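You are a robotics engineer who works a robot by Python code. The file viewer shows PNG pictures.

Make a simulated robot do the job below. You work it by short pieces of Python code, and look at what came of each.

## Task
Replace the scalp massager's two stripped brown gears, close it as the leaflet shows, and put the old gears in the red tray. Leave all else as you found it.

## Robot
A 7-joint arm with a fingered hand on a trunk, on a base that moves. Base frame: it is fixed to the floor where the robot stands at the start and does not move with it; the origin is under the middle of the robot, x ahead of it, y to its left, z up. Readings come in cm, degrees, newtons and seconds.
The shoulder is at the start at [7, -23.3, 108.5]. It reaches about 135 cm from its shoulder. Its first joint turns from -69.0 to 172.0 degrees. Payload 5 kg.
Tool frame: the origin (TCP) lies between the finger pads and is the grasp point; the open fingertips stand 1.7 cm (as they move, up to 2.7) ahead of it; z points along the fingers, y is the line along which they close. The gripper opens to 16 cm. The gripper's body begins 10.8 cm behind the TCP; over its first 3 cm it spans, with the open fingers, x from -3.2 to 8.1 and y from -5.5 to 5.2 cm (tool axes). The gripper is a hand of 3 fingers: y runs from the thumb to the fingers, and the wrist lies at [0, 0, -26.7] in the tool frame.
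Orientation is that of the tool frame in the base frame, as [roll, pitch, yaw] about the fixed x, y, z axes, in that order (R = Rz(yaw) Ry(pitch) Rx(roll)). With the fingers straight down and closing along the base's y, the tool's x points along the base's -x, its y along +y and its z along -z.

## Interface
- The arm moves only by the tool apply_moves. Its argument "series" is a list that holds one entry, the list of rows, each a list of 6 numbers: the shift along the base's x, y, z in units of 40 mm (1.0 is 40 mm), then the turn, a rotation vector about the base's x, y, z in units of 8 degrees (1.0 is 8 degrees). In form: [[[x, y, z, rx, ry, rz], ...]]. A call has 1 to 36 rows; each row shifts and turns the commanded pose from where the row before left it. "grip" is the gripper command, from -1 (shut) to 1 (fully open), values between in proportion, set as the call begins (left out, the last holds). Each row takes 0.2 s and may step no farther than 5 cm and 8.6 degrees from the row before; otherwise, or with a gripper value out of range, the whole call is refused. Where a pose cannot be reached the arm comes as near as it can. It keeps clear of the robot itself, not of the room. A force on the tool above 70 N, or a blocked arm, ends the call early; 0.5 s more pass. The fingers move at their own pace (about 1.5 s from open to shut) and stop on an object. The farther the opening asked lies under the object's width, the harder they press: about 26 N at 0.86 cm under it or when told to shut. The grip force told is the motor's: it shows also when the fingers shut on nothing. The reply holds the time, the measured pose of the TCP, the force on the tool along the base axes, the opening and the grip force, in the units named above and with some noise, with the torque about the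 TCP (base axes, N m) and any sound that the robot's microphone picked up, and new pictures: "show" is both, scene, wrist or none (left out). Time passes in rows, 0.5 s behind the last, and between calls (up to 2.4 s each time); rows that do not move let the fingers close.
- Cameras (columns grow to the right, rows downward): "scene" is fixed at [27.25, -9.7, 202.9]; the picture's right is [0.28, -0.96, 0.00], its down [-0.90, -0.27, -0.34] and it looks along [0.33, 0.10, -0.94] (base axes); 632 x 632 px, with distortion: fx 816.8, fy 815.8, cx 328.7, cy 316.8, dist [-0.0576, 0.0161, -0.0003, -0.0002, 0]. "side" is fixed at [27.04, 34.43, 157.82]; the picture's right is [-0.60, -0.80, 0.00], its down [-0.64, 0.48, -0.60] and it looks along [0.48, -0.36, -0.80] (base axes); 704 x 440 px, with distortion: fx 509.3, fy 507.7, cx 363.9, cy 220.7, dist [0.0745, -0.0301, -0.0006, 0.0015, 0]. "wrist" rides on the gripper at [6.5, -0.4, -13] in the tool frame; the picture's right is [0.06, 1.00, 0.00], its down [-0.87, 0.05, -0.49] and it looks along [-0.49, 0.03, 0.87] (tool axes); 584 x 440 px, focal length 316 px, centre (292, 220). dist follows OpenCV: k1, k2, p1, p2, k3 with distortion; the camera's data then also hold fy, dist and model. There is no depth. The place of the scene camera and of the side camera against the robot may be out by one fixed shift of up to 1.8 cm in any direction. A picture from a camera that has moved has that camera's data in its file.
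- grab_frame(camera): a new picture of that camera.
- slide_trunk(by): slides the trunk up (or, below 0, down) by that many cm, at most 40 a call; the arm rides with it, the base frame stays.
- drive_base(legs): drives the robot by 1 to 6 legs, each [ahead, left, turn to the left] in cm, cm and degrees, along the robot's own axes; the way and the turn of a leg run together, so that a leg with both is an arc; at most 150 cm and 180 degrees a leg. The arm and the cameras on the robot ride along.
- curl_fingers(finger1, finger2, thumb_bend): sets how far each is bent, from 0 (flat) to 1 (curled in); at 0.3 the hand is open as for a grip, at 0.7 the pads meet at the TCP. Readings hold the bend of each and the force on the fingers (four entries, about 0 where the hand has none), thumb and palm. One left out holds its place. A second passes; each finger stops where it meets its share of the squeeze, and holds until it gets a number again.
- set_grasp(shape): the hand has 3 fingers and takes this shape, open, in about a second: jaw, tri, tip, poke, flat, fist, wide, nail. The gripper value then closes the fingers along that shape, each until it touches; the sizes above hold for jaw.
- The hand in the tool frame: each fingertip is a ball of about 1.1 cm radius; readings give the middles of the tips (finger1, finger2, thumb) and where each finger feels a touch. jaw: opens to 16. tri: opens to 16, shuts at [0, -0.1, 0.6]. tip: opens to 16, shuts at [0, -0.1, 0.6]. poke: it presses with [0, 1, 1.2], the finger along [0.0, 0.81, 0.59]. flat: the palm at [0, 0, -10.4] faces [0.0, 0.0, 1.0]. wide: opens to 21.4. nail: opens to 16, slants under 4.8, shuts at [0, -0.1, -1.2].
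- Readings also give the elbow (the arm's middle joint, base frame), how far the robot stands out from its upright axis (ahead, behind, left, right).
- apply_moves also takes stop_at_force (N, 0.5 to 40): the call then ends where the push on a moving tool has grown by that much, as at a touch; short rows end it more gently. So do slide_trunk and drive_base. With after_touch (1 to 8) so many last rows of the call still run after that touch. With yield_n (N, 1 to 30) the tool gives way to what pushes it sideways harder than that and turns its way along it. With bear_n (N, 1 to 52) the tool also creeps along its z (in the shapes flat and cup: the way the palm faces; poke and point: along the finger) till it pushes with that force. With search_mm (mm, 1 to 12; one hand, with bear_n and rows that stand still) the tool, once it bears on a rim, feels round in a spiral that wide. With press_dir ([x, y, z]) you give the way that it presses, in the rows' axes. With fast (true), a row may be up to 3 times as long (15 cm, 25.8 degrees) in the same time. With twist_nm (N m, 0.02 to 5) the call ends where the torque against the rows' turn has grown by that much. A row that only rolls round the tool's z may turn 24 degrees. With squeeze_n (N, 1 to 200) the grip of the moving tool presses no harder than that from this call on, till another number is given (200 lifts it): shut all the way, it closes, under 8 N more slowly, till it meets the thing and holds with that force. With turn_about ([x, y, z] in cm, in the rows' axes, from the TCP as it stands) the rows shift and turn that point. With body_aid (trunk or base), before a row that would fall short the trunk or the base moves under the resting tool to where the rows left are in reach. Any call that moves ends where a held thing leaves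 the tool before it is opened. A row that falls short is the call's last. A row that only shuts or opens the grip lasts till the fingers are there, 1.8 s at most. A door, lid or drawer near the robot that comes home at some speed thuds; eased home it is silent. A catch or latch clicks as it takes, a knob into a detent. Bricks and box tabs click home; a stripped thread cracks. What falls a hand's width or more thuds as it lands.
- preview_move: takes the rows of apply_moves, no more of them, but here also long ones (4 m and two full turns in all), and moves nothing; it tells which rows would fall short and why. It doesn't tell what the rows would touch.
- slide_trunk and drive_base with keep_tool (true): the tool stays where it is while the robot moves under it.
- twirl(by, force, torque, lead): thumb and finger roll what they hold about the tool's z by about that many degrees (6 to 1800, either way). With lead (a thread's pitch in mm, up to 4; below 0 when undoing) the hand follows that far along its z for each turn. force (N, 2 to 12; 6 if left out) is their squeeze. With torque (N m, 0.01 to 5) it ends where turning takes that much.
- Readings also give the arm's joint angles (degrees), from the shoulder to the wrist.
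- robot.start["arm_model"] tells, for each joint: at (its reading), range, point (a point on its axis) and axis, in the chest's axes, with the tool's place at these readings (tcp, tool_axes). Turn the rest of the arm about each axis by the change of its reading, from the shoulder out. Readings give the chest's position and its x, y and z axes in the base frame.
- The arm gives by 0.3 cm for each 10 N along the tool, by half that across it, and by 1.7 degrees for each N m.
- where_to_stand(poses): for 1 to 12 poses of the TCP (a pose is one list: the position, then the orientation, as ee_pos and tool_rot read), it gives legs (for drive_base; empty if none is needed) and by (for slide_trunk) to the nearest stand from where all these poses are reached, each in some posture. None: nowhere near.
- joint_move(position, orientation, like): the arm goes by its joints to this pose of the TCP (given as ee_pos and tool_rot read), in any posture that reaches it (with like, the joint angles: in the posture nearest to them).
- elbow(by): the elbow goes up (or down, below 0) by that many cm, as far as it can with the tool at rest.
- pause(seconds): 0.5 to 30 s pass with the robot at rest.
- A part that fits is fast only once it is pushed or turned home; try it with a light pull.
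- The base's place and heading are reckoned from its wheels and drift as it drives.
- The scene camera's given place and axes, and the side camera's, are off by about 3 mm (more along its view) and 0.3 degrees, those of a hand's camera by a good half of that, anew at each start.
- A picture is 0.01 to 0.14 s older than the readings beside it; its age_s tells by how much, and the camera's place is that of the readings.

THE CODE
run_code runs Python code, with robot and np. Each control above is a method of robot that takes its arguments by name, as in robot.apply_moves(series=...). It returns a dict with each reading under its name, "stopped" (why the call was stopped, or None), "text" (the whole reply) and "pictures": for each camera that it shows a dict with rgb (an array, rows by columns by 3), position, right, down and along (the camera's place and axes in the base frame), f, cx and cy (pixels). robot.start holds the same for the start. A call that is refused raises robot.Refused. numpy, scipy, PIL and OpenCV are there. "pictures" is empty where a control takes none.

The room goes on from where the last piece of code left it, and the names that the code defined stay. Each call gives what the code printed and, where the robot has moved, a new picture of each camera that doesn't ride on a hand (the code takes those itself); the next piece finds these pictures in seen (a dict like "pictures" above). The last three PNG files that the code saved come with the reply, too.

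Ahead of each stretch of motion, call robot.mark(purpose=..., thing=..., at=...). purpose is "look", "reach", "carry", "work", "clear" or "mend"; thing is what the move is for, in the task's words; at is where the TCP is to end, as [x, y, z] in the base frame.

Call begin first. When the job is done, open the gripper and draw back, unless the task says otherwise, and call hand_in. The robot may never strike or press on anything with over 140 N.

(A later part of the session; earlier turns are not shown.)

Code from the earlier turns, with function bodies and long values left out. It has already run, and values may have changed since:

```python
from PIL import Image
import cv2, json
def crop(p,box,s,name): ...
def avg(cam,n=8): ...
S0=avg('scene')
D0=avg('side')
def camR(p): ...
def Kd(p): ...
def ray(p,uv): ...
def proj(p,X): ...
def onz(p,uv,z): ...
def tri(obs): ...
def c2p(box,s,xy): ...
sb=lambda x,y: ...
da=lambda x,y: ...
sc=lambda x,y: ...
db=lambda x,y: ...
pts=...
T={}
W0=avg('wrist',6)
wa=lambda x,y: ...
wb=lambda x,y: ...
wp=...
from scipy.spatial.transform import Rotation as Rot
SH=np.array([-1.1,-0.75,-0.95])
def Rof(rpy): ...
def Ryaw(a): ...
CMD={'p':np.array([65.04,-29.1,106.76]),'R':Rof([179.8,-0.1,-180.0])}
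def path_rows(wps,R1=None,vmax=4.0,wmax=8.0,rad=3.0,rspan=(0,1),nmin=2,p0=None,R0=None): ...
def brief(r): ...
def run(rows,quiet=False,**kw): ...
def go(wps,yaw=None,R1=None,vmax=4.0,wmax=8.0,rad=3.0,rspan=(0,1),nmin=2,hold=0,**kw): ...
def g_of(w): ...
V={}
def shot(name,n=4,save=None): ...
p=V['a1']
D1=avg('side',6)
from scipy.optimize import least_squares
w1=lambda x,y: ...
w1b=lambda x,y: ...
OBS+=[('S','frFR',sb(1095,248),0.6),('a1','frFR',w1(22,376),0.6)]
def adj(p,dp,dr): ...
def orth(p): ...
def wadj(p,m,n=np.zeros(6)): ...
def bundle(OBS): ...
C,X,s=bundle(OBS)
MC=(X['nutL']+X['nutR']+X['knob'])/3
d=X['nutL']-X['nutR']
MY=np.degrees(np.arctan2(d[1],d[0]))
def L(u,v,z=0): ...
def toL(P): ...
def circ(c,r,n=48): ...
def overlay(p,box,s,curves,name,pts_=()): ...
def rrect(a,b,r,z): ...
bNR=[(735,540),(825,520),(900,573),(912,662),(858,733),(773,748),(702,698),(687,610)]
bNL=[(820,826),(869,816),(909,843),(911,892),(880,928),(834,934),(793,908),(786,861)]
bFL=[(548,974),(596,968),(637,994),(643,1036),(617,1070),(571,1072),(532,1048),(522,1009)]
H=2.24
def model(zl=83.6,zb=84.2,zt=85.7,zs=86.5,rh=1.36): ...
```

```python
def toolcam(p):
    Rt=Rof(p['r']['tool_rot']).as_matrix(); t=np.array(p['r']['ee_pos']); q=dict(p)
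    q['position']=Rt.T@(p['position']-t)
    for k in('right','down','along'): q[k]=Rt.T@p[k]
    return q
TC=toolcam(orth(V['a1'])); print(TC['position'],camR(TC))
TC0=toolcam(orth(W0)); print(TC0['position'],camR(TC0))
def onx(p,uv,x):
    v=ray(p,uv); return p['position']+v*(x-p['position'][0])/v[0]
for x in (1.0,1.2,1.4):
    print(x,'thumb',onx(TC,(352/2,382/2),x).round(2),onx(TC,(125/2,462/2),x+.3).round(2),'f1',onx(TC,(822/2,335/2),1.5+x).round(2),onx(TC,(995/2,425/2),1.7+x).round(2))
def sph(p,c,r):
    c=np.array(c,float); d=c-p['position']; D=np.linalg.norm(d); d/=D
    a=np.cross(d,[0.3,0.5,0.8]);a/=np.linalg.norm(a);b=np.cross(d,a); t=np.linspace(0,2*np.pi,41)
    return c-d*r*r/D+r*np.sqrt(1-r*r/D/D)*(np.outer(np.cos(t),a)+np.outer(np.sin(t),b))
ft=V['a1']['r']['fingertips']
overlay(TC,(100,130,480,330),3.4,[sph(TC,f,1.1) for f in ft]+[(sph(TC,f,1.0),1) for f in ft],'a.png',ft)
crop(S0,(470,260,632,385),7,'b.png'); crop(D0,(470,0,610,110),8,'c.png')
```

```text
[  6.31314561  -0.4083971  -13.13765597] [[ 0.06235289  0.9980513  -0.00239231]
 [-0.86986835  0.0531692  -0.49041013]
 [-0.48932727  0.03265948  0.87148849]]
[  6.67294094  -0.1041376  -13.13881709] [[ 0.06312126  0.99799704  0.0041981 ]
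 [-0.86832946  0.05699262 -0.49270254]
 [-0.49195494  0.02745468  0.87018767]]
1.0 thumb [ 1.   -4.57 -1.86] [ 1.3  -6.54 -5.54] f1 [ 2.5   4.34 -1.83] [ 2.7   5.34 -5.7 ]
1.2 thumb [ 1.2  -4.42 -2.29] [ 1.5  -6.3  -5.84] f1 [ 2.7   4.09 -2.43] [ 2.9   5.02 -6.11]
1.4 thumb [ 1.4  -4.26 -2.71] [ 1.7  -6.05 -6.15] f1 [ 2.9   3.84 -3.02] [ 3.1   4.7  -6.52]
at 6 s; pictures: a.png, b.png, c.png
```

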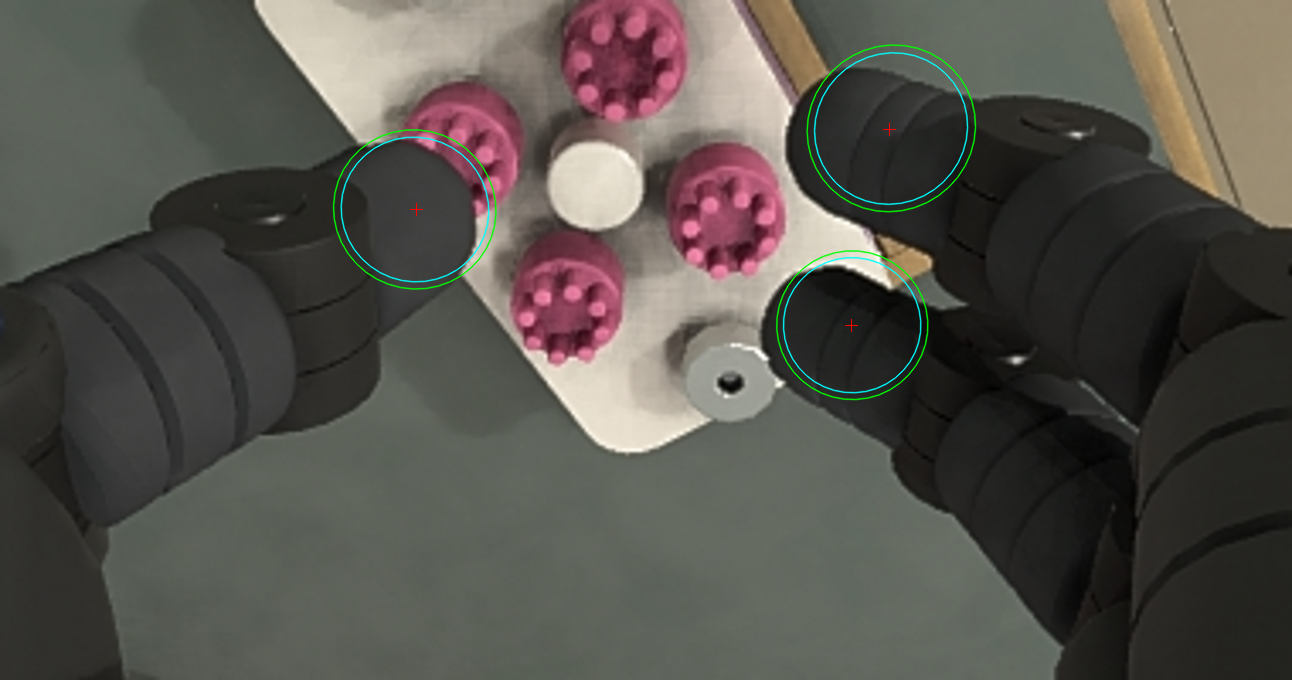

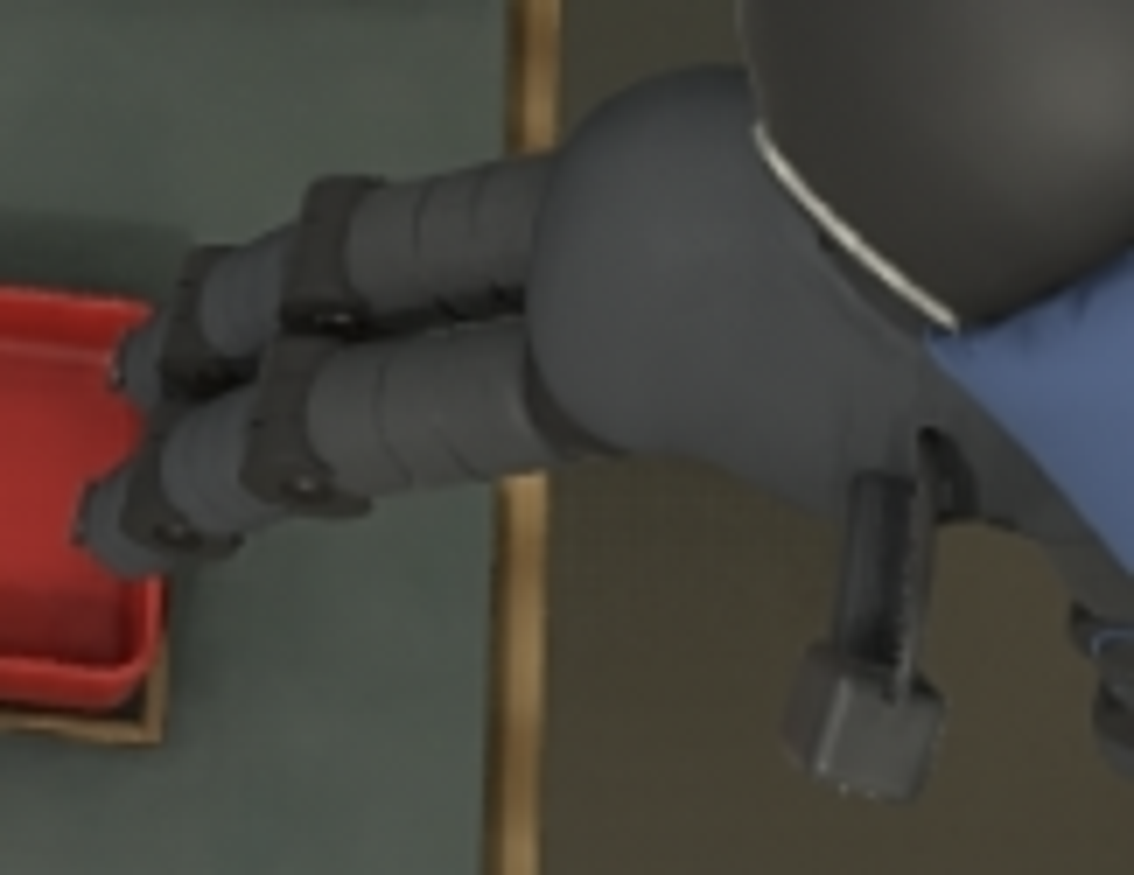

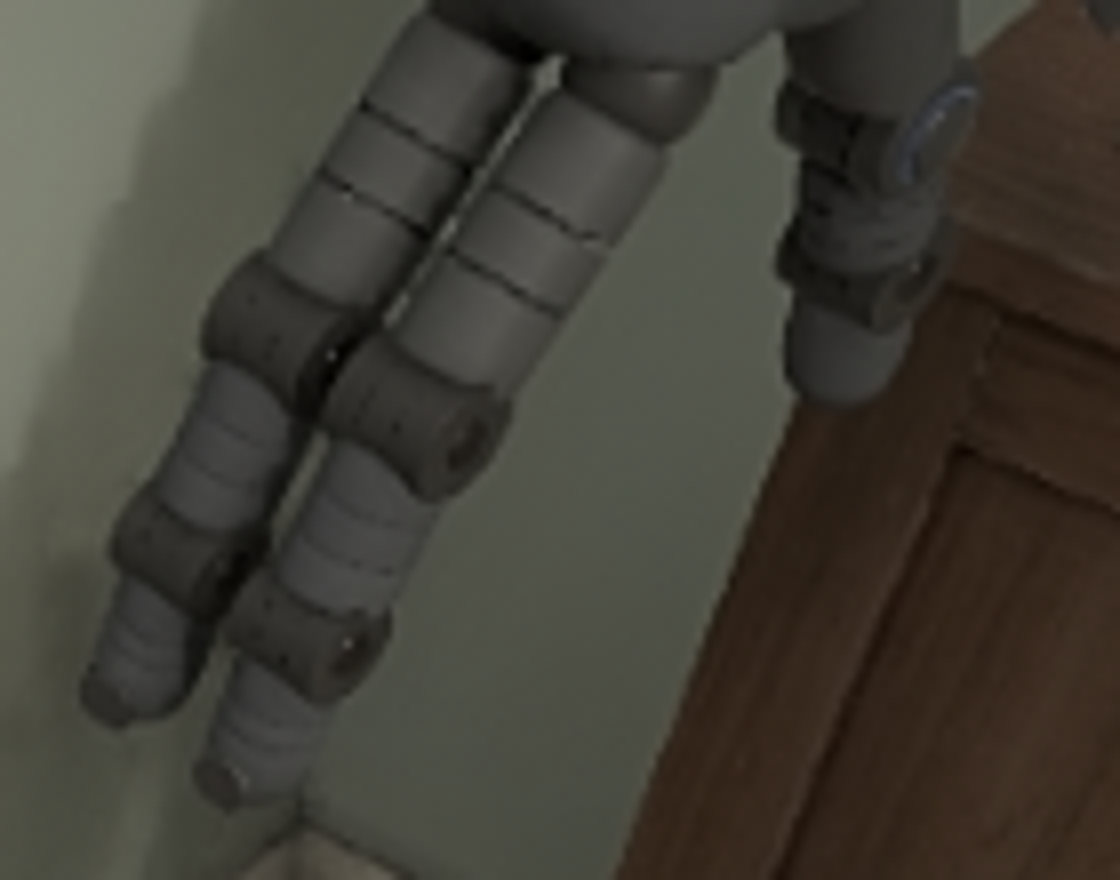

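```python
RF,RT=1.03,1.15
HEAD={'FL':(H,H),'FR':(-H,H),'NL':(H,-H),'NR':(-H,-H)}
def axes(yaw):
    R=Ryaw(yaw).as_matrix(); return R[:2,0],R[:2,1]
def dcyl(b,c,r,top):
    h=np.linalg.norm(b[:2]-c[:2])-r; v=b[2]-top
    return np.hypot(max(h,0),v) if v>0 else h
def clear(c,r,yaw,obst,zb,at,af,dx=0):
    ex,ey=axes(yaw); out=[]
    yf=[np.sqrt((r+RF)**2-(s*1.5-dx)**2) for s in(1,-1)]; yt=np.sqrt((r+RT)**2-dx**2)
    for (x,y0,y1,rb) in((1.5,yf[0],max(yf)+af,RF),(-1.5,yf[1],max(yf)+af,RF),(0,-yt,-yt-at,RT)):
        m=9
        for y in np.linspace(y0,y1,4):
            b=np.r_[c[:2]+(x-dx)*ex+y*ey,zb]
            m=min([m]+[dcyl(b,*o)-rb for o in obst])
        out.append(m)
    return np.array(out)
base_ob=[(L(6.37,0),1.2,85.3),(L(-6.37,0),1.2,85.3),(L(0,0),1.1,85.3)]
def hob(ks): return [(L(*HEAD[k]),1.35,85.65) for k in ks]
def scan(k,others,at=.3,af=.4,dx=0):
    print(k,others,at,af,dx,' '.join(f"{y}:{clear(L(*HEAD[k]),1.35,y,base_ob+hob(others),85.25,at,af,dx).min():.2f}" for y in range(-70,200,3) if clear(L(*HEAD[k]),1.35,y,base_ob+hob(others),85.25,at,af,dx).min()>-0.08))
scan('FL',['FR','NL','NR'])
for dx in(-.4,-.2,0,.2,.4): scan('FL',['FR','NL','NR'],.15,.4,dx)
scan('FR',['NL','NR']); scan('NL',['FR','NR']); scan('NL',['NR']); scan('FR',['NR']); scan('NR',['NL']);scan('NR',['FR']); scan('NR',[]); scan('NL',[]); scan('FR',[])
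```

```text
FL ['FR', 'NL', 'NR'] 0.3 0.4 0 41:-0.04
FL ['FR', 'NL', 'NR'] 0.15 0.4 -0.4 
FL ['FR', 'NL', 'NR'] 0.15 0.4 -0.2 
FL ['FR', 'NL', 'NR'] 0.15 0.4 0 38:-0.02 41:-0.04
FL ['FR', 'NL', 'NR'] 0.15 0.4 0.2 35:0.03 38:0.15 41:0.16 44:0.04
FL ['FR', 'NL', 'NR'] 0.15 0.4 0.4 32:0.00 35:0.10 38:0.20 41:0.32 44:0.23 47:0.10 50:-0.02
FR ['NL', 'NR'] 0.3 0.4 0 -49:0.03 -46:0.17 -43:0.09 -40:-0.02 158:-0.08 161:0.04 164:0.15 167:0.25 170:0.30 173:0.19 176:0.09 179:0.00 182:-0.07
NL ['FR', 'NR'] 0.3 0.4 0 -37:-0.02 -34:0.06 -31:0.16 -28:0.26 -25:0.21 -22:0.07 -19:-0.06 101:0.05 104:0.18 107:0.31 110:0.43 113:0.56 116:0.49 119:0.38 122:0.28 125:0.18 128:0.07 131:-0.04
NL ['NR'] 0.3 0.4 0 -37:-0.02 -34:0.06 -31:0.16 -28:0.26 -25:0.21 -22:0.07 -19:-0.06 101:0.05 104:0.18 107:0.31 110:0.43 113:0.56 116:0.49 119:0.38 122:0.28 125:0.18 128:0.07 131:-0.04
FR ['NR'] 0.3 0.4 0 -49:0.03 -46:0.17 -43:0.09 -40:-0.02 158:-0.08 161:0.04 164:0.15 167:0.25 170:0.30 173:0.19 176:0.09 179:0.00 182:-0.07
NR ['NL'] 0.3 0.4 0 68:-0.08 71:0.04 74:0.15 77:0.25 80:0.35 83:0.46 86:0.57 89:0.47 92:0.35 95:0.22 98:0.09 101:-0.04
NR ['FR'] 0.3 0.4 0 59:-0.05 62:0.06 65:0.18 68:0.07 71:-0.06
NR [] 0.3 0.4 0 59:-0.05 62:0.06 65:0.18 68:0.30 71:0.43 74:0.57 77:0.71 80:0.85 83:0.72 86:0.60 89:0.47 92:0.35 95:0.22 98:0.09 101:-0.04
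NL [] 0.3 0.4 0 -37:-0.02 -34:0.06 -31:0.16 -28:0.26 -25:0.38 -22:0.50 -19:0.62 -16:0.54 -13:0.42 -10:0.30 -7:0.19 -4:0.09 -1:0.00 2:-0.07 101:0.05 104:0.18 107:0.31 110:0.43 113:0.56 116:0.69 119:0.81 122:0.75 125:0.61 128:0.47 131:0.34 134:0.21 137:0.09 140:-0.02
FR [] 0.3 0.4 0 -70:0.43 -67:0.56 -64:0.69 -61:0.81 -58:0.75 -55:0.61 -52:0.47 -49:0.34 -46:0.21 -43:0.09 -40:-0.02 143:-0.02 146:0.06 149:0.16 152:0.26 155:0.38 158:0.50 161:0.62 164:0.54 167:0.42 170:0.30 173:0.19 176:0.09 179:0.00 182:-0.07
at 6 s; pictures: none, as the robot has not moved
```

```python
print('leaflet top',tri([(C['S'],(289,54)),(C['D'],(184,76))]),tri([(C['S'],(285,228)),(C['D'],(271,225))]))
BIAS=np.array([-0.22,0.42,0.18])   # measured - commanded, near the massager
def tcp_for(c,yaw,off,z):
    ex,ey=axes(yaw); return np.r_[np.array(c[:2])-off[0]*ex-off[1]*ey,z]
tg=tcp_for(L(*HEAD['FL']),41,(0.3,0.0),85.85)
robot.mark(purpose='reach',thing='pink head (far left) of the scalp massager',at=tg.tolist())
r=go([tg-BIAS+[0,0,5],tg-BIAS+[0,0,3.3]],yaw=41,vmax=2.5,wmax=6,grip=g_of(3.0))
p=shot('a2',save='a.png'); print(CMD['p'],p['position'])
```

```text
leaflet top (array([ 97.19891754,  16.73890722, 105.45667344]), [array([0.08, 0.19]), array([-0.18, -0.1 ])]) (array([82.64710354, 14.13477452, 78.96085477]), [array([-0.09, -0.37]), array([0.29, 0.18])])
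t=7.4 | ee_pos=[69.34, 29.55, 89.08] | tool_rot=[-179.8, 0.1, -138.8] | ft_force=[1.2, 0.4, -0.3] | ft_torque=[0.02, -0.01, -0.02] | gripper_width=2.93 | finger_force=0.0 | finger forces=[0.1, 0.0, 0.1, 0.1, 0.0, 0.1] | fingertips=[[1.5, 2.52, 0.75], [-1.47, 2.43, 0.68], [-0.06, -2.67, 0.49]]
   >> joints allow a turn about the tool's z of: [120.0, -100.0]
[69.59261463 29.34915544 88.97      ] [ 64.66  25.14 102.26]
at 7 s; pictures: scene, side, a.png
```

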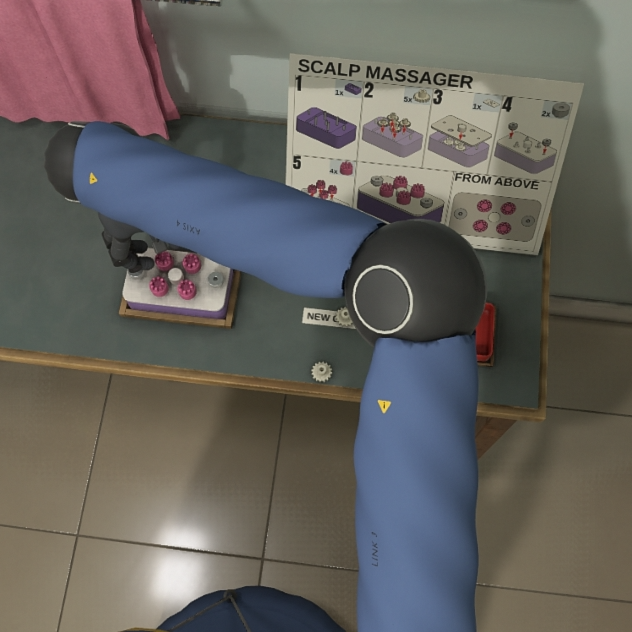

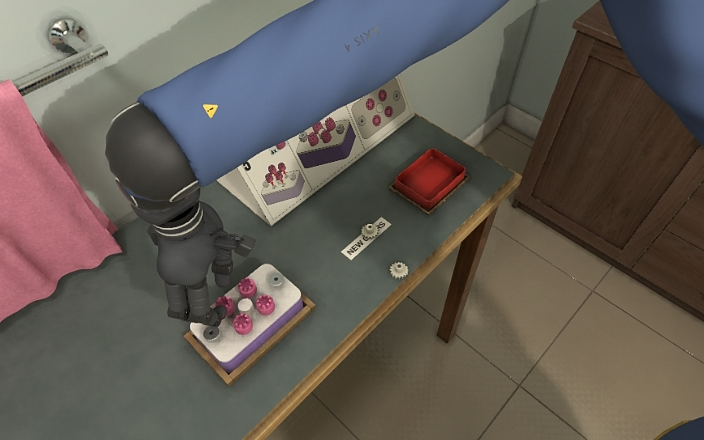

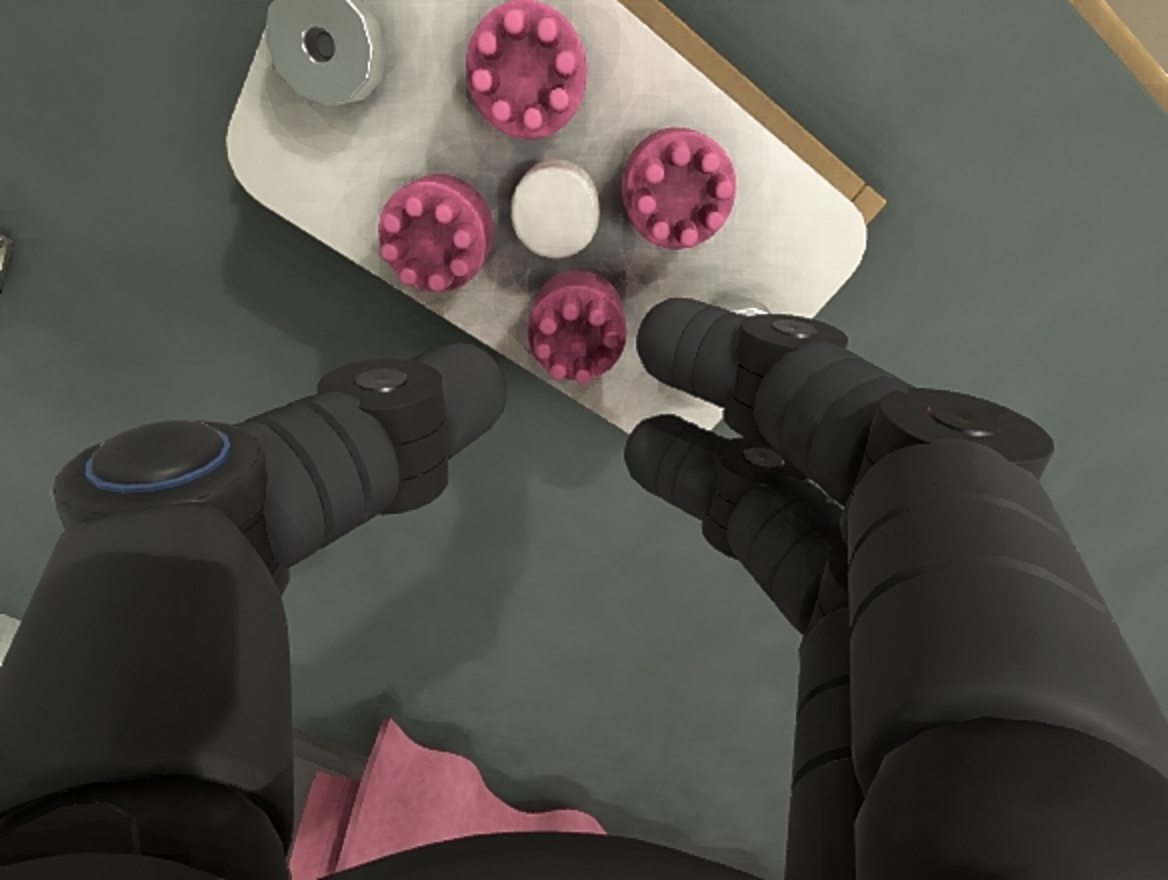

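```python
from scipy.ndimage import map_coordinates, gaussian_filter
NOMR=np.mean([camR(toolcam(orth(V[k]))) for k in('W0','a1','a2')],0)
print(np.array([toolcam(V[k])['position'] for k in('W0','a1','a2')]).round(2),NOMR.round(4))
NOM=orth({'position':np.array([6.5,-0.4,-13.]),'right':NOMR[0],'down':NOMR[1],'along':NOMR[2],'f':315.7,'cx':292.,'cy':220.})
def edge_pts(img,uv,nrm,rng=4,sign=0,ch=None,sig=0.6):
    f=img.astype(float); f=f@np.array(ch) if ch is not None else f
    ts=np.arange(-rng,rng+.01,.25); P=uv[:,None,:]+ts[None,:,None]*nrm[:,None,:]
    if f.ndim==2: f=f[...,None]
    g=np.stack([np.gradient(map_coordinates(gaussian_filter(f[...,c],sig),[P[...,1],P[...,0]],order=3,mode='nearest'),axis=1)*4 for c in range(f.shape[2])],-1)
    g=np.linalg.norm(g,axis=-1) if sign==0 else sign*g.sum(-1)
    i=g[:,1:-1].argmax(1)+1; n=np.arange(len(uv)); a,b,c=g[n,i-1],g[n,i],g[n,i+1]
    o=np.clip(0.5*(a-c)/np.minimum(a-2*b+c,-1e-9),-1,1)
    return uv+(ts[i]+o*.25)[:,None]*nrm,b
def fitcirc2d(P):
    s=least_squares(lambda x:np.linalg.norm(P-x[:2],axis=1)-x[2],np.r_[P.mean(0),20],loss='soft_l1',f_scale=.3); return s.x
p=V['a2']; q=dict(NOM); q['rgb']=p['rgb']; ft=p['r']['fingertips']
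overlay(q,(170,135,400,260),5.5,[sph(q,f,r_) for f,r_ in zip(ft,(1.0,1.0,1.1))],'a.png',ft)
crop(p,(110,0,400,200),4.4,'b.png')
```

```text
[[  6.67  -0.1  -13.14]
 [  6.31  -0.41 -13.14]
 [  6.4   -0.28 -13.19]] [[ 6.260e-02  9.980e-01  6.000e-04]
 [-8.693e-01  5.490e-02 -4.913e-01]
 [-4.904e-01  3.030e-02  8.710e-01]]
at 7 s; pictures: a.png, b.png
```

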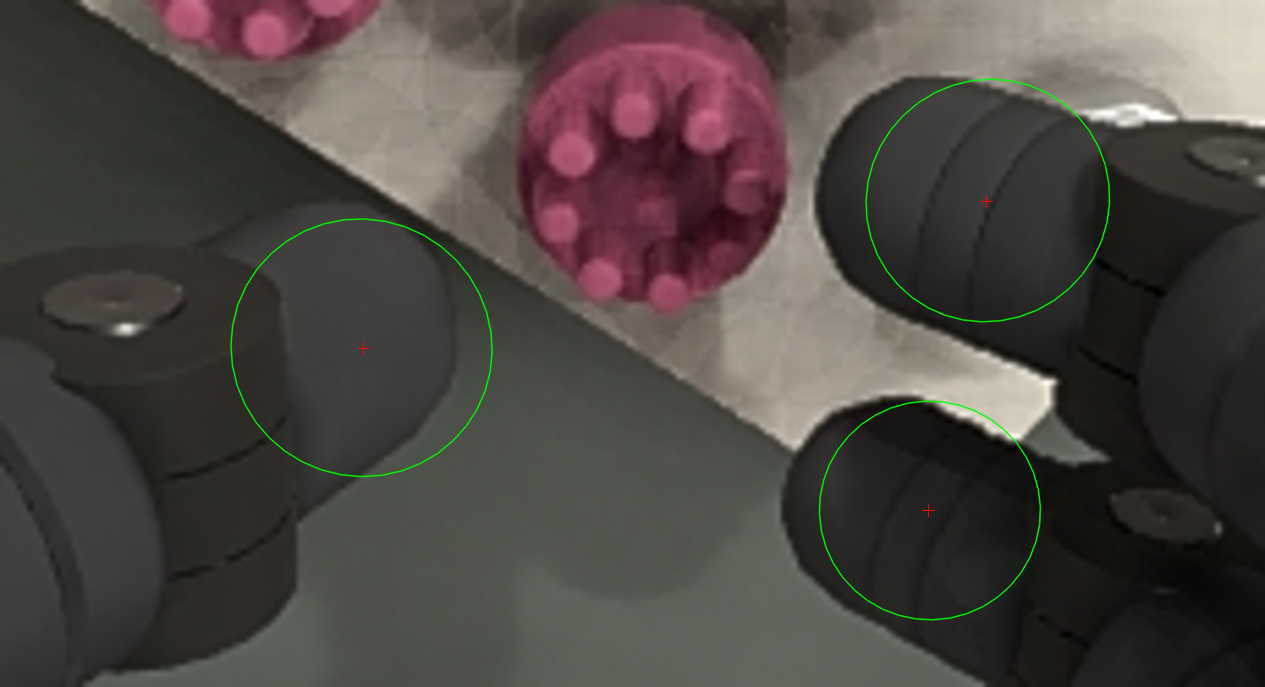

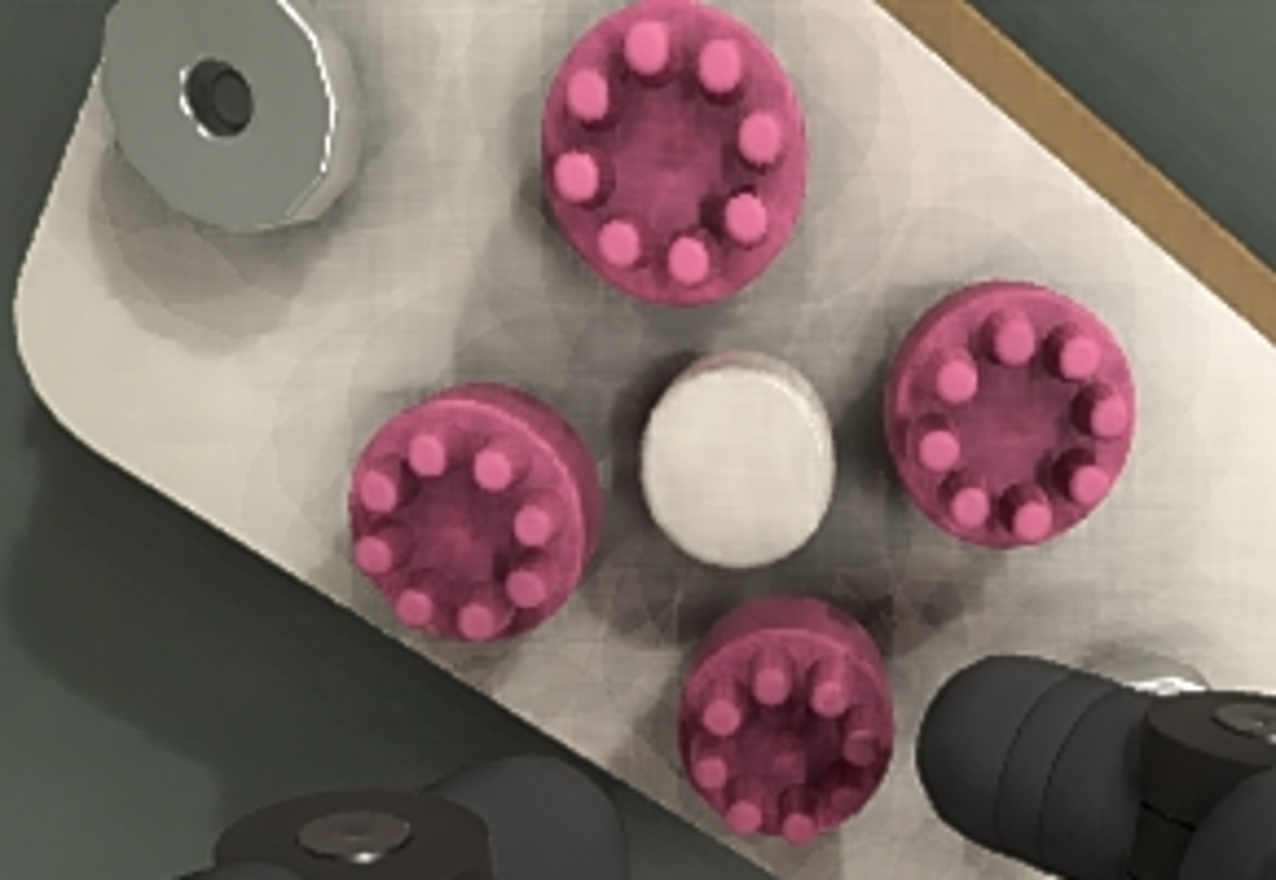

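```python
NOM['position']=np.array([6.48,-0.36,-13.03])
def toolpose(p):
    "fuse the tool reading and the camera's own (independent) reading"
    R1=Rof(p['r']['tool_rot']); R2=Rot.from_matrix(camR(orth(p)).T@camR(NOM))
    R=Rot.concatenate([R1,R2]).mean()
    t2=p['position']-R2.as_matrix()@NOM['position']
    return 0.6*np.array(p['r']['ee_pos'])+0.4*t2,R
def mountcam(m): return adj(NOM,m[:3],m[3:])
def placecam(c,t,R):
    M=R.as_matrix(); q=dict(c); q['position']=t+M@c['position']
    for k in('right','down','along'): q[k]=M@c[k]
    return q
def wadj(p,m,n=np.zeros(6)):
    t,R=toolpose(p); q=placecam(mountcam(m),t+n[:3],Rot.from_rotvec(n[3:],degrees=True)*R); q['rgb']=p['rgb']; return q
BALL=[((0,0.,0.68),None)]
def bundle(OBS,x0=None):
    views=sorted({o[0] for o in OBS}-{'S','D'}); names=sorted({o[1] for o in OBS})
    tp={v:toolpose(V[v]) for v in views}; oS,oD=orth(S0),orth(D0)
    ball0=proj(NOM,[0,0,0.68])+np.array([-7.5+0.9,-1.0+0.2])
    by={}
    for v,k,uv,s in OBS: by.setdefault(v,[]).append((names.index(k),uv,s))
    by={v:(np.array([a[0] for a in o]),np.array([a[1] for a in o]),np.array([a[2] for a in o])) for v,o in by.items()}
    def unpack(x):
        C={'S':adj(oS,x[:3]+x[3:6],x[6:9]),'D':adj(oD,x[:3]+x[9:12],x[12:15])}; mc=mountcam(x[15:21])
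        for i,v in enumerate(views):
            n=x[21+6*i:27+6*i]; C[v]=placecam(mc,tp[v][0]+n[:3],Rot.from_rotvec(n[3:],degrees=True)*tp[v][1]); C[v]['rgb']=V[v]['rgb']
        return C,x[21+6*len(views):].reshape(-1,3),mc
    def res(x):
        C,Xs,mc=unpack(x); e=[((proj(C[v],Xs[i]).reshape(-1,2)-uv)/s[:,None]).ravel() for v,(i,uv,s) in by.items()]
        pr=[x[:3]/1.5,x[3:6]/.3,x[6:9]/.3,x[9:12]/.3,x[12:15]/.3,x[15:18]/.17,x[18:21]/.17,(proj(mc,[0,0,0.68])-ball0)/1.0]
        for i in range(len(views)): pr+=[x[21+6*i:24+6*i]/.08,x[24+6*i:27+6*i]/.12]
        return np.concatenate(e+pr)
    X0=[]
    for k in names:
        X0.append(X[k] if k in X else tri([({'S':C['S'],'D':C['D']}.get(v) or wadj(V[v],MOUNT),uv) for v,kk,uv,s in OBS if kk==k])[0])
    s=least_squares(res,np.r_[SH,np.zeros(18+6*len(views)),np.concatenate(X0)],loss='soft_l1'); C2,Xs,mc=unpack(s.x)
    return C2,dict(zip(names,Xs)),s
MOUNT=np.array([0,0.28,0,0,0,0.])
w2=lambda x,y:c2p((110,0),4.4,(x,y))
b2={'NR':[(647,46),(719,64),(759,137),(745,217),(688,260),(619,243),(575,176),(587,94)],
'NL':[(1013,342),(1078,355),(1108,415),(1087,485),(1032,520),(969,508),(937,450),(956,381)],
'FL':[(771,684),(829,696),None,None,(797,827),(743,818),(709,771),(720,717)],
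'FR':[(427,454),(492,468),(532,524),(524,588),(477,621),(414,607),(373,552),(378,491)]}
b1={'NR':[w1b(*q) for q in bNR],'NL':[w1(*q) for q in bNL],'FL':[w1(*q) for q in bFL]}
OBS2=list(OBS)+[('a2','nutR',w2(217,97),.4),('a2','knob',w2(736,466),.4),('a2','frNL',np.array([886/2-.5,202/2-.5]),1.)]
c1,c2=wadj(V['a1'],MOUNT),wadj(V['a2'],MOUNT)
for k in b1:
    for i,uv in enumerate(b1[k]):
        P=onz(c1,uv,86.5); cand=[w2(*q) for q in b2[k] if q]
        d=[np.linalg.norm(onz(c2,u,86.5)-P) for u in cand]
        if min(d)<.4: OBS2+=[('a1',f'b{k}{i}',uv,.4),('a2',f'b{k}{i}',cand[int(np.argmin(d))],.4)]
C,X,s=bundle(OBS2); MOUNT=s.x[15:21]; print(s.cost,s.x[:39].round(2).reshape(-1,3))
for k in X:
    if k[0]!='b': print(k,X[k].round(2))
for k in b1: print(k,len([1 for n in X if n.startswith('b'+k)]),np.mean([X[n] for n in X if n.startswith('b'+k)],0).round(2))
```

```text
11.447137540124068 [[-0.86 -0.36 -0.97]
 [-0.01 -0.   -0.07]
 [-0.09  0.13  0.05]
 [-0.02 -0.01  0.03]
 [ 0.16 -0.15 -0.33]
 [-0.01  0.31 -0.03]
 [-0.01  0.01 -0.05]
 [ 0.    0.   -0.  ]
 [-0.02 -0.    0.01]
 [-0.01 -0.05  0.04]
 [-0.01  0.01  0.03]
 [ 0.01  0.05 -0.03]
 [ 0.   -0.   -0.02]]
frFR [74.3  18.85 80.06]
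frNL [59.94 34.64 80.25]
frNR [63.1  16.86 80.05]
g1 [7.013e+01 2.000e-02 8.056e+01]
g2 [60.27  1.08 80.49]
knob [67.04 26.74 85.59]
lab1 [69.91  6.95 78.77]
lab2 [71.69 -4.   78.94]
lab3 [69.16 -4.49 78.76]
lab4 [67.24  6.45 78.81]
nutL [66.   33.   85.48]
nutR [68.16 20.55 85.54]
trayNL [ 66.51 -11.4   79.25]
trayNR [ 68.83 -24.47  79.02]
NR 8 [65.26 24.23 86.68]
NL 8 [64.51 28.55 86.67]
FL 6 [68.98 29.07 86.72]
at 7 s; pictures: none, as the robot has not moved
```

```python
MC=(X['nutL']+X['nutR']+X['knob'])/3; d=X['nutL']-X['nutR']; MY=np.degrees(np.arctan2(d[1],d[0])); print(MC,MY,np.linalg.norm(d))
for k in b2:
    pp=np.array([onz(C['a2'],w2(*q),86.69) for q in b2[k] if q]); f=least_squares(lambda x:np.linalg.norm(pp[:,:2]-x[:2],axis=1)-x[2],np.r_[pp[:,:2].mean(0),1]).x
    print(k,f.round(2),toL(f).round(2))
H=2.2; HEAD={'FL':(H,H),'FR':(-H,H),'NL':(H,-H),'NR':(-H,-H)}; NU=6.32
ZT,ZL,ZN,ZHB,ZHT,ZBR=78.8,83.95,85.52,84.4,85.87,86.69
def model():
    cv=[(rrect(8.0,4.72,1.5,ZL),0)]
    for su in(1,-1):
        cv+=[(circ(L(su*NU,0,ZN),1.18),1),(circ(L(su*NU,0,ZN-1.2),1.18),2)]
        for sv in(1,-1): cv+=[(circ(L(su*H,sv*H,ZHT),1.33),1),(circ(L(su*H,sv*H,ZHB),1.33),2),(circ(L(su*H,sv*H,ZBR),.93),3)]
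    return cv+[(circ(L(0,0,ZN),1.08),1),(circ(L(0,0,ZL),1.08),2)]
def truetool(c):
    mc=mountcam(MOUNT); M=camR(c).T@camR(mc); return c['position']-M@mc['position'],Rot.from_matrix(M)
t,R=truetool(C['a2']); print(t,R.as_euler('xyz',degrees=True),'bias',t-CMD['p'])
tg=tcp_for(L(*HEAD['FL']),41,(0.3,0.0),86.05); print(tg,tg-t)
balls=[(circ(tg+R.apply(f),r_),4) for f,r_ in zip(ft,(RF,RF,RT))]
overlay(C['a2'],(110,0,440,240),3.8,model()+balls,'a.png')
```

```text
[67.06690701 26.76201747 85.53624664] 99.84937982306847 12.63783037199456
NR [65.27 24.22  0.9 ] [-2.19 -2.21]
NL [64.51 28.55  0.9 ] [ 2.2  -2.22]
FL [68.84 29.3   0.91] [2.2  2.18]
FR [69.59 24.98  0.9 ] [-2.19  2.18]
[69.35052658 29.64015104 89.11072999] [-1.79818077e+02  8.34975899e-02 -1.38829028e+02] bias [-0.24208805  0.2909956   0.14072999]
[69.08456459 29.50273817 86.05      ] [-0.26596199 -0.13741288 -3.06072999]
at 7 s; pictures: a.png
```

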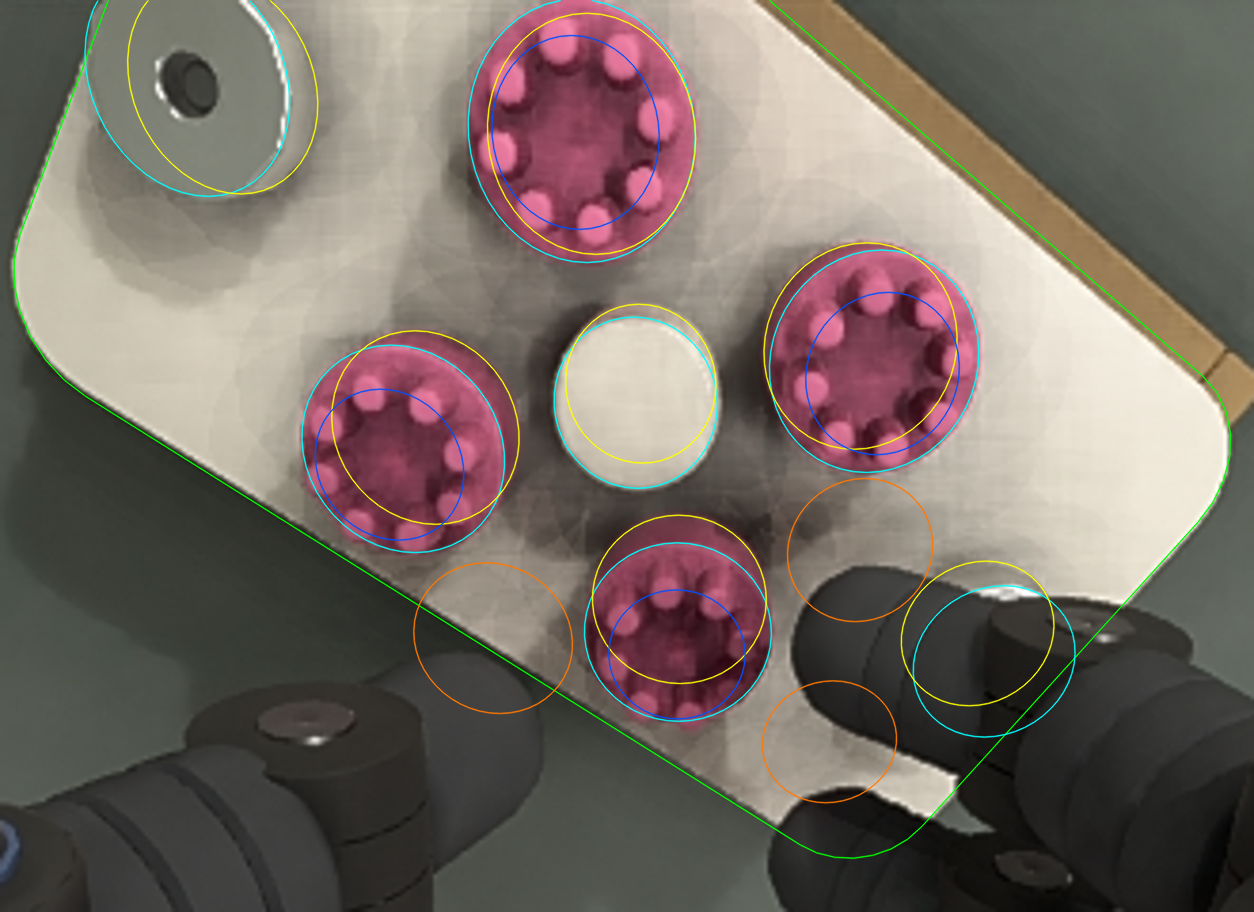

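```python
BIAS=t-CMD['p']; tg[2]=85.95
r=go([tg-BIAS+[0,0,2.4],tg-BIAS],vmax=0.6,rad=.4,stop_at_force=4)
p=shot('a3',save='a.png'); print(CMD['p']+BIAS,toolpose(p)[0])
```

```text
t=9.7 | ee_pos=[69.07, 29.53, 86.23] | tool_rot=[-180.0, 0.0, -139.1] | ft_force=[0.5, -2.2, -0.5] | ft_torque=[-0.01, 0.01, 0.01] | gripper_width=2.97 | finger_force=0.2 | finger forces=[1.2, 0.1, 0.0, 0.0, 0.1, 0.0] | fingertips=[[1.46, 2.47, 0.55], [-1.51, 2.53, 0.7], [-0.06, -2.67, 0.49]]
   >> touch: [[0.76, 3.73, 0.49], -, -]
   >> joints allow a turn about the tool's z of: [120.0, -100.0]
   >> stopped in row 8: the force on the tool changed by as much as was asked; the commanded pose now lies on the row's line, as far along as the tool got
   STOPPED: stopped in row 8: the force on the tool changed by as much as was asked; the commanded pose now lies on the row's line, as far along as the tool got
[69.08456459 29.50273817 85.95      ] [69.07663126 29.53255383 86.20950666]
at 10 s; pictures: scene, side, a.png
```

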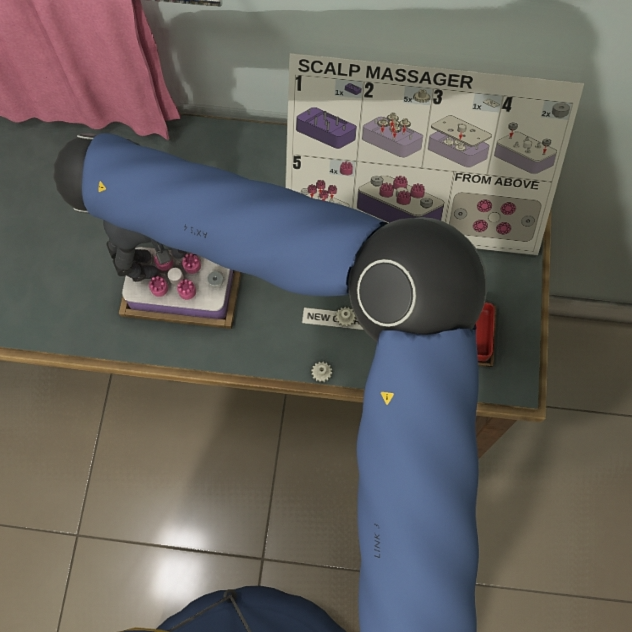

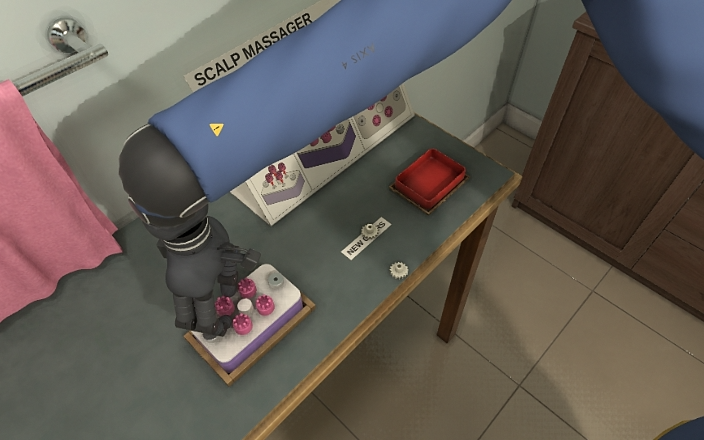

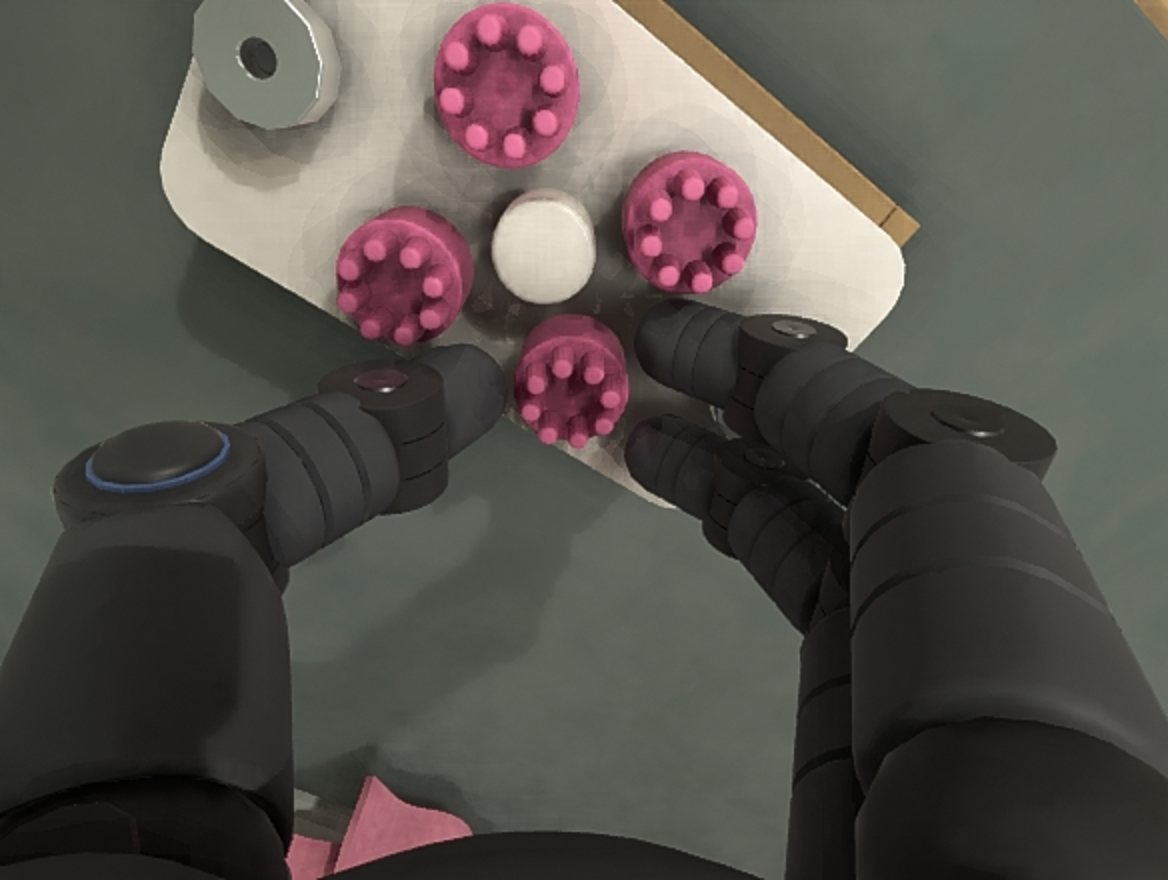

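```python
CMD['p'][2]=86.21-BIAS[2]
r=go([tg-BIAS],vmax=0.12,grip=g_of(2.65),stop_at_force=5)
r=run([[0]*6],grip=-1,squeeze_n=14)
p=shot('a4',save='a.png')
```

```text
t=10.9 | ee_pos=[69.07, 29.6, 86.29] | tool_rot=[-179.9, 0.0, -139.1] | ft_force=[-0.6, -0.5, 2.7] | ft_torque=[-0.02, -0.01, 0.0] | gripper_width=2.67 | finger_force=0.1 | finger forces=[1.1, 0.2, 0.0, 0.1, 1.5, 0.0] | fingertips=[[1.52, 2.26, 0.64], [-1.49, 2.28, 0.59], [-0.02, -2.51, 0.52]]
   >> touch: [[0.95, 3.5, 0.53], -, [0.31, -2.8, 1.81]]
   >> joints allow a turn about the tool's z of: [120.0, -110.0]
t=11.7 | ee_pos=[69.1, 29.58, 86.31] | tool_rot=[-179.8, 0.1, -139.3] | ft_force=[0.7, -0.7, 3.9] | ft_torque=[-0.01, 0.03, -0.01] | gripper_width=1.82 | finger_force=0.1 | finger forces=[1.1, 0.0, 0.0, 0.1, 1.7, 0.0] | fingertips=[[1.49, 1.8, 0.6], [-1.47, 1.68, 0.55], [0.01, -2.2, 0.47]]
   >> mean force: [0.21, -0.45, 4.04]
   >> touch: [[1.5, 1.74, 1.79], -, [0.08, -2.54, 1.86]]
   >> joints allow a turn about the tool's z of: [120.0, -110.0]
at 12 s; pictures: scene, side, a.png
```

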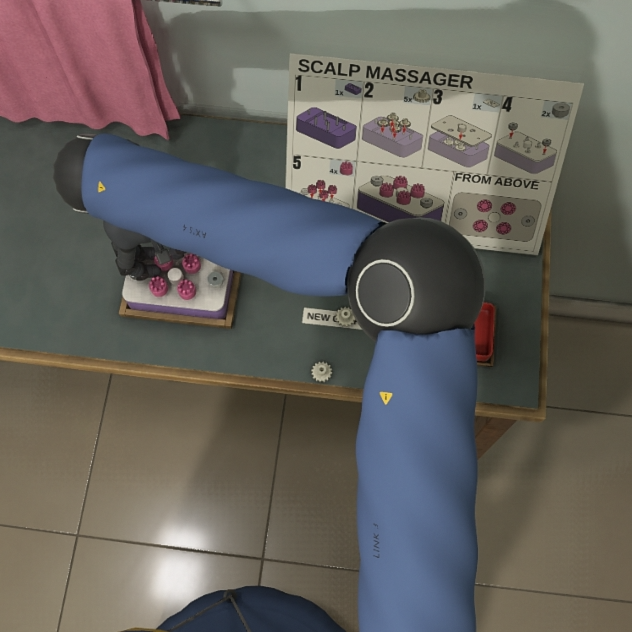

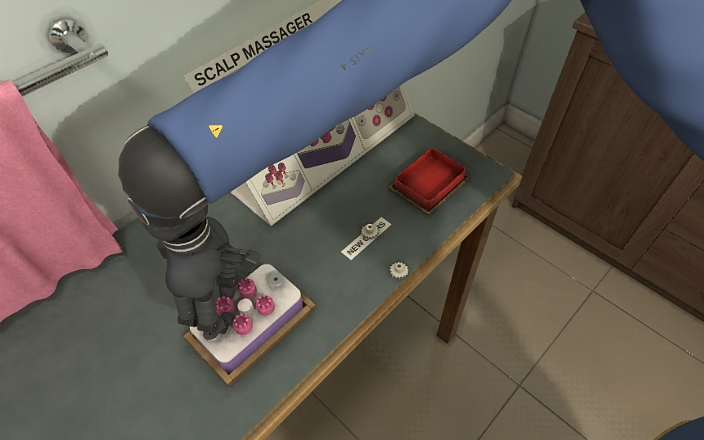

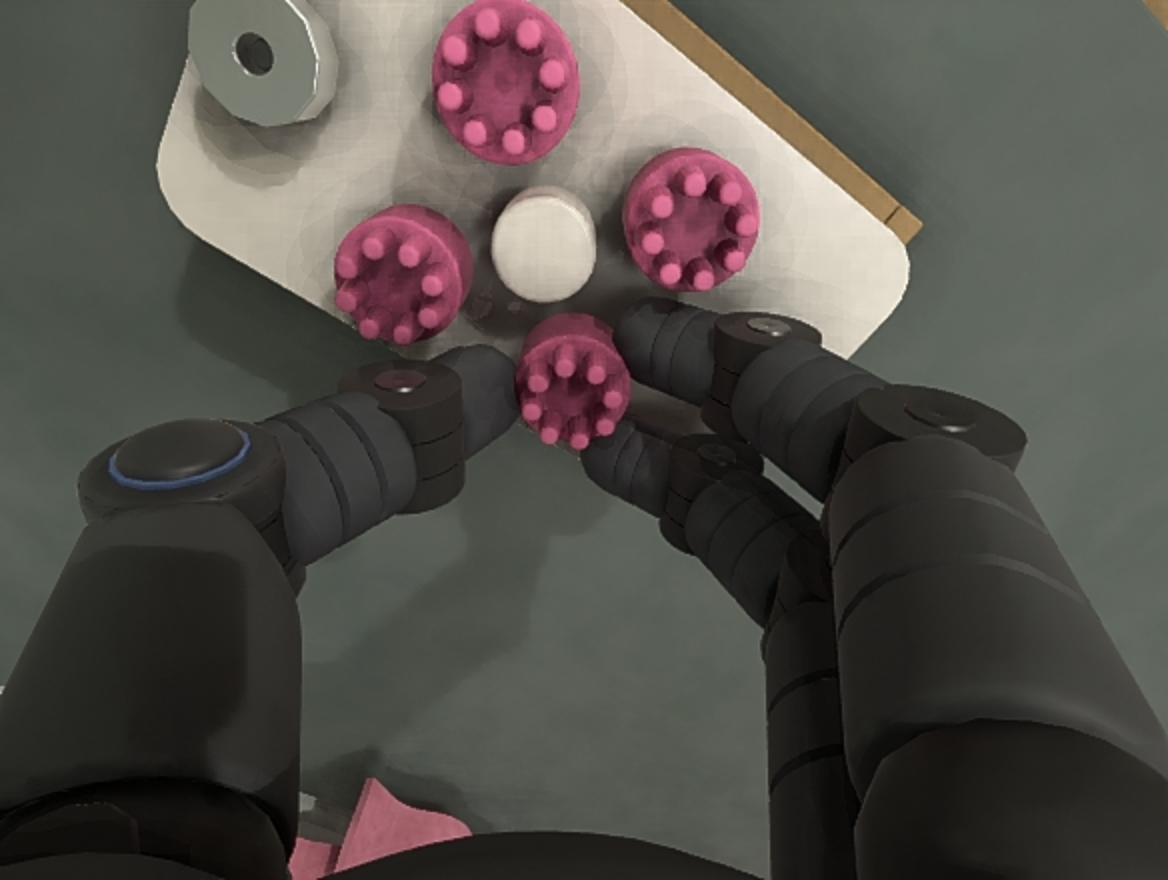

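```python
r=run([[0,0,0.025,0,0,0],[0]*6,[0]*6])
p=shot('a5'); q=mountcam(MOUNT); q['rgb']=p['rgb']; ft=r['fingertips']
overlay(q,(200,120,380,260),7,[sph(q,f,r_) for f,r_ in zip(ft,(1.0,1.0,1.1))],'a.png',ft)
```

```text
t=13.1 | ee_pos=[69.17, 29.49, 86.09] | tool_rot=[-179.9, 0.1, -139.3] | ft_force=[3.0, 0.1, 1.3] | ft_torque=[-0.03, 0.06, 0.02] | gripper_width=1.15 | finger_force=14.3 | finger forces=[8.6, 1.7, 0.0, 0.0, 10.1, 0.0] | fingertips=[[1.5, 1.7, 0.46], [-1.48, 0.33, 0.3], [-0.02, -1.77, 0.35]]
   >> mean force: [1.62, -0.47, 2.32]
   >> touch: [[1.39, 1.3, 0.89], [-0.84, 0.44, 0.15], [0.22, -1.14, 0.34]]
   >> joints allow a turn about the tool's z of: [120.0, -100.0]
at 13 s; pictures: scene, side, a.png
```

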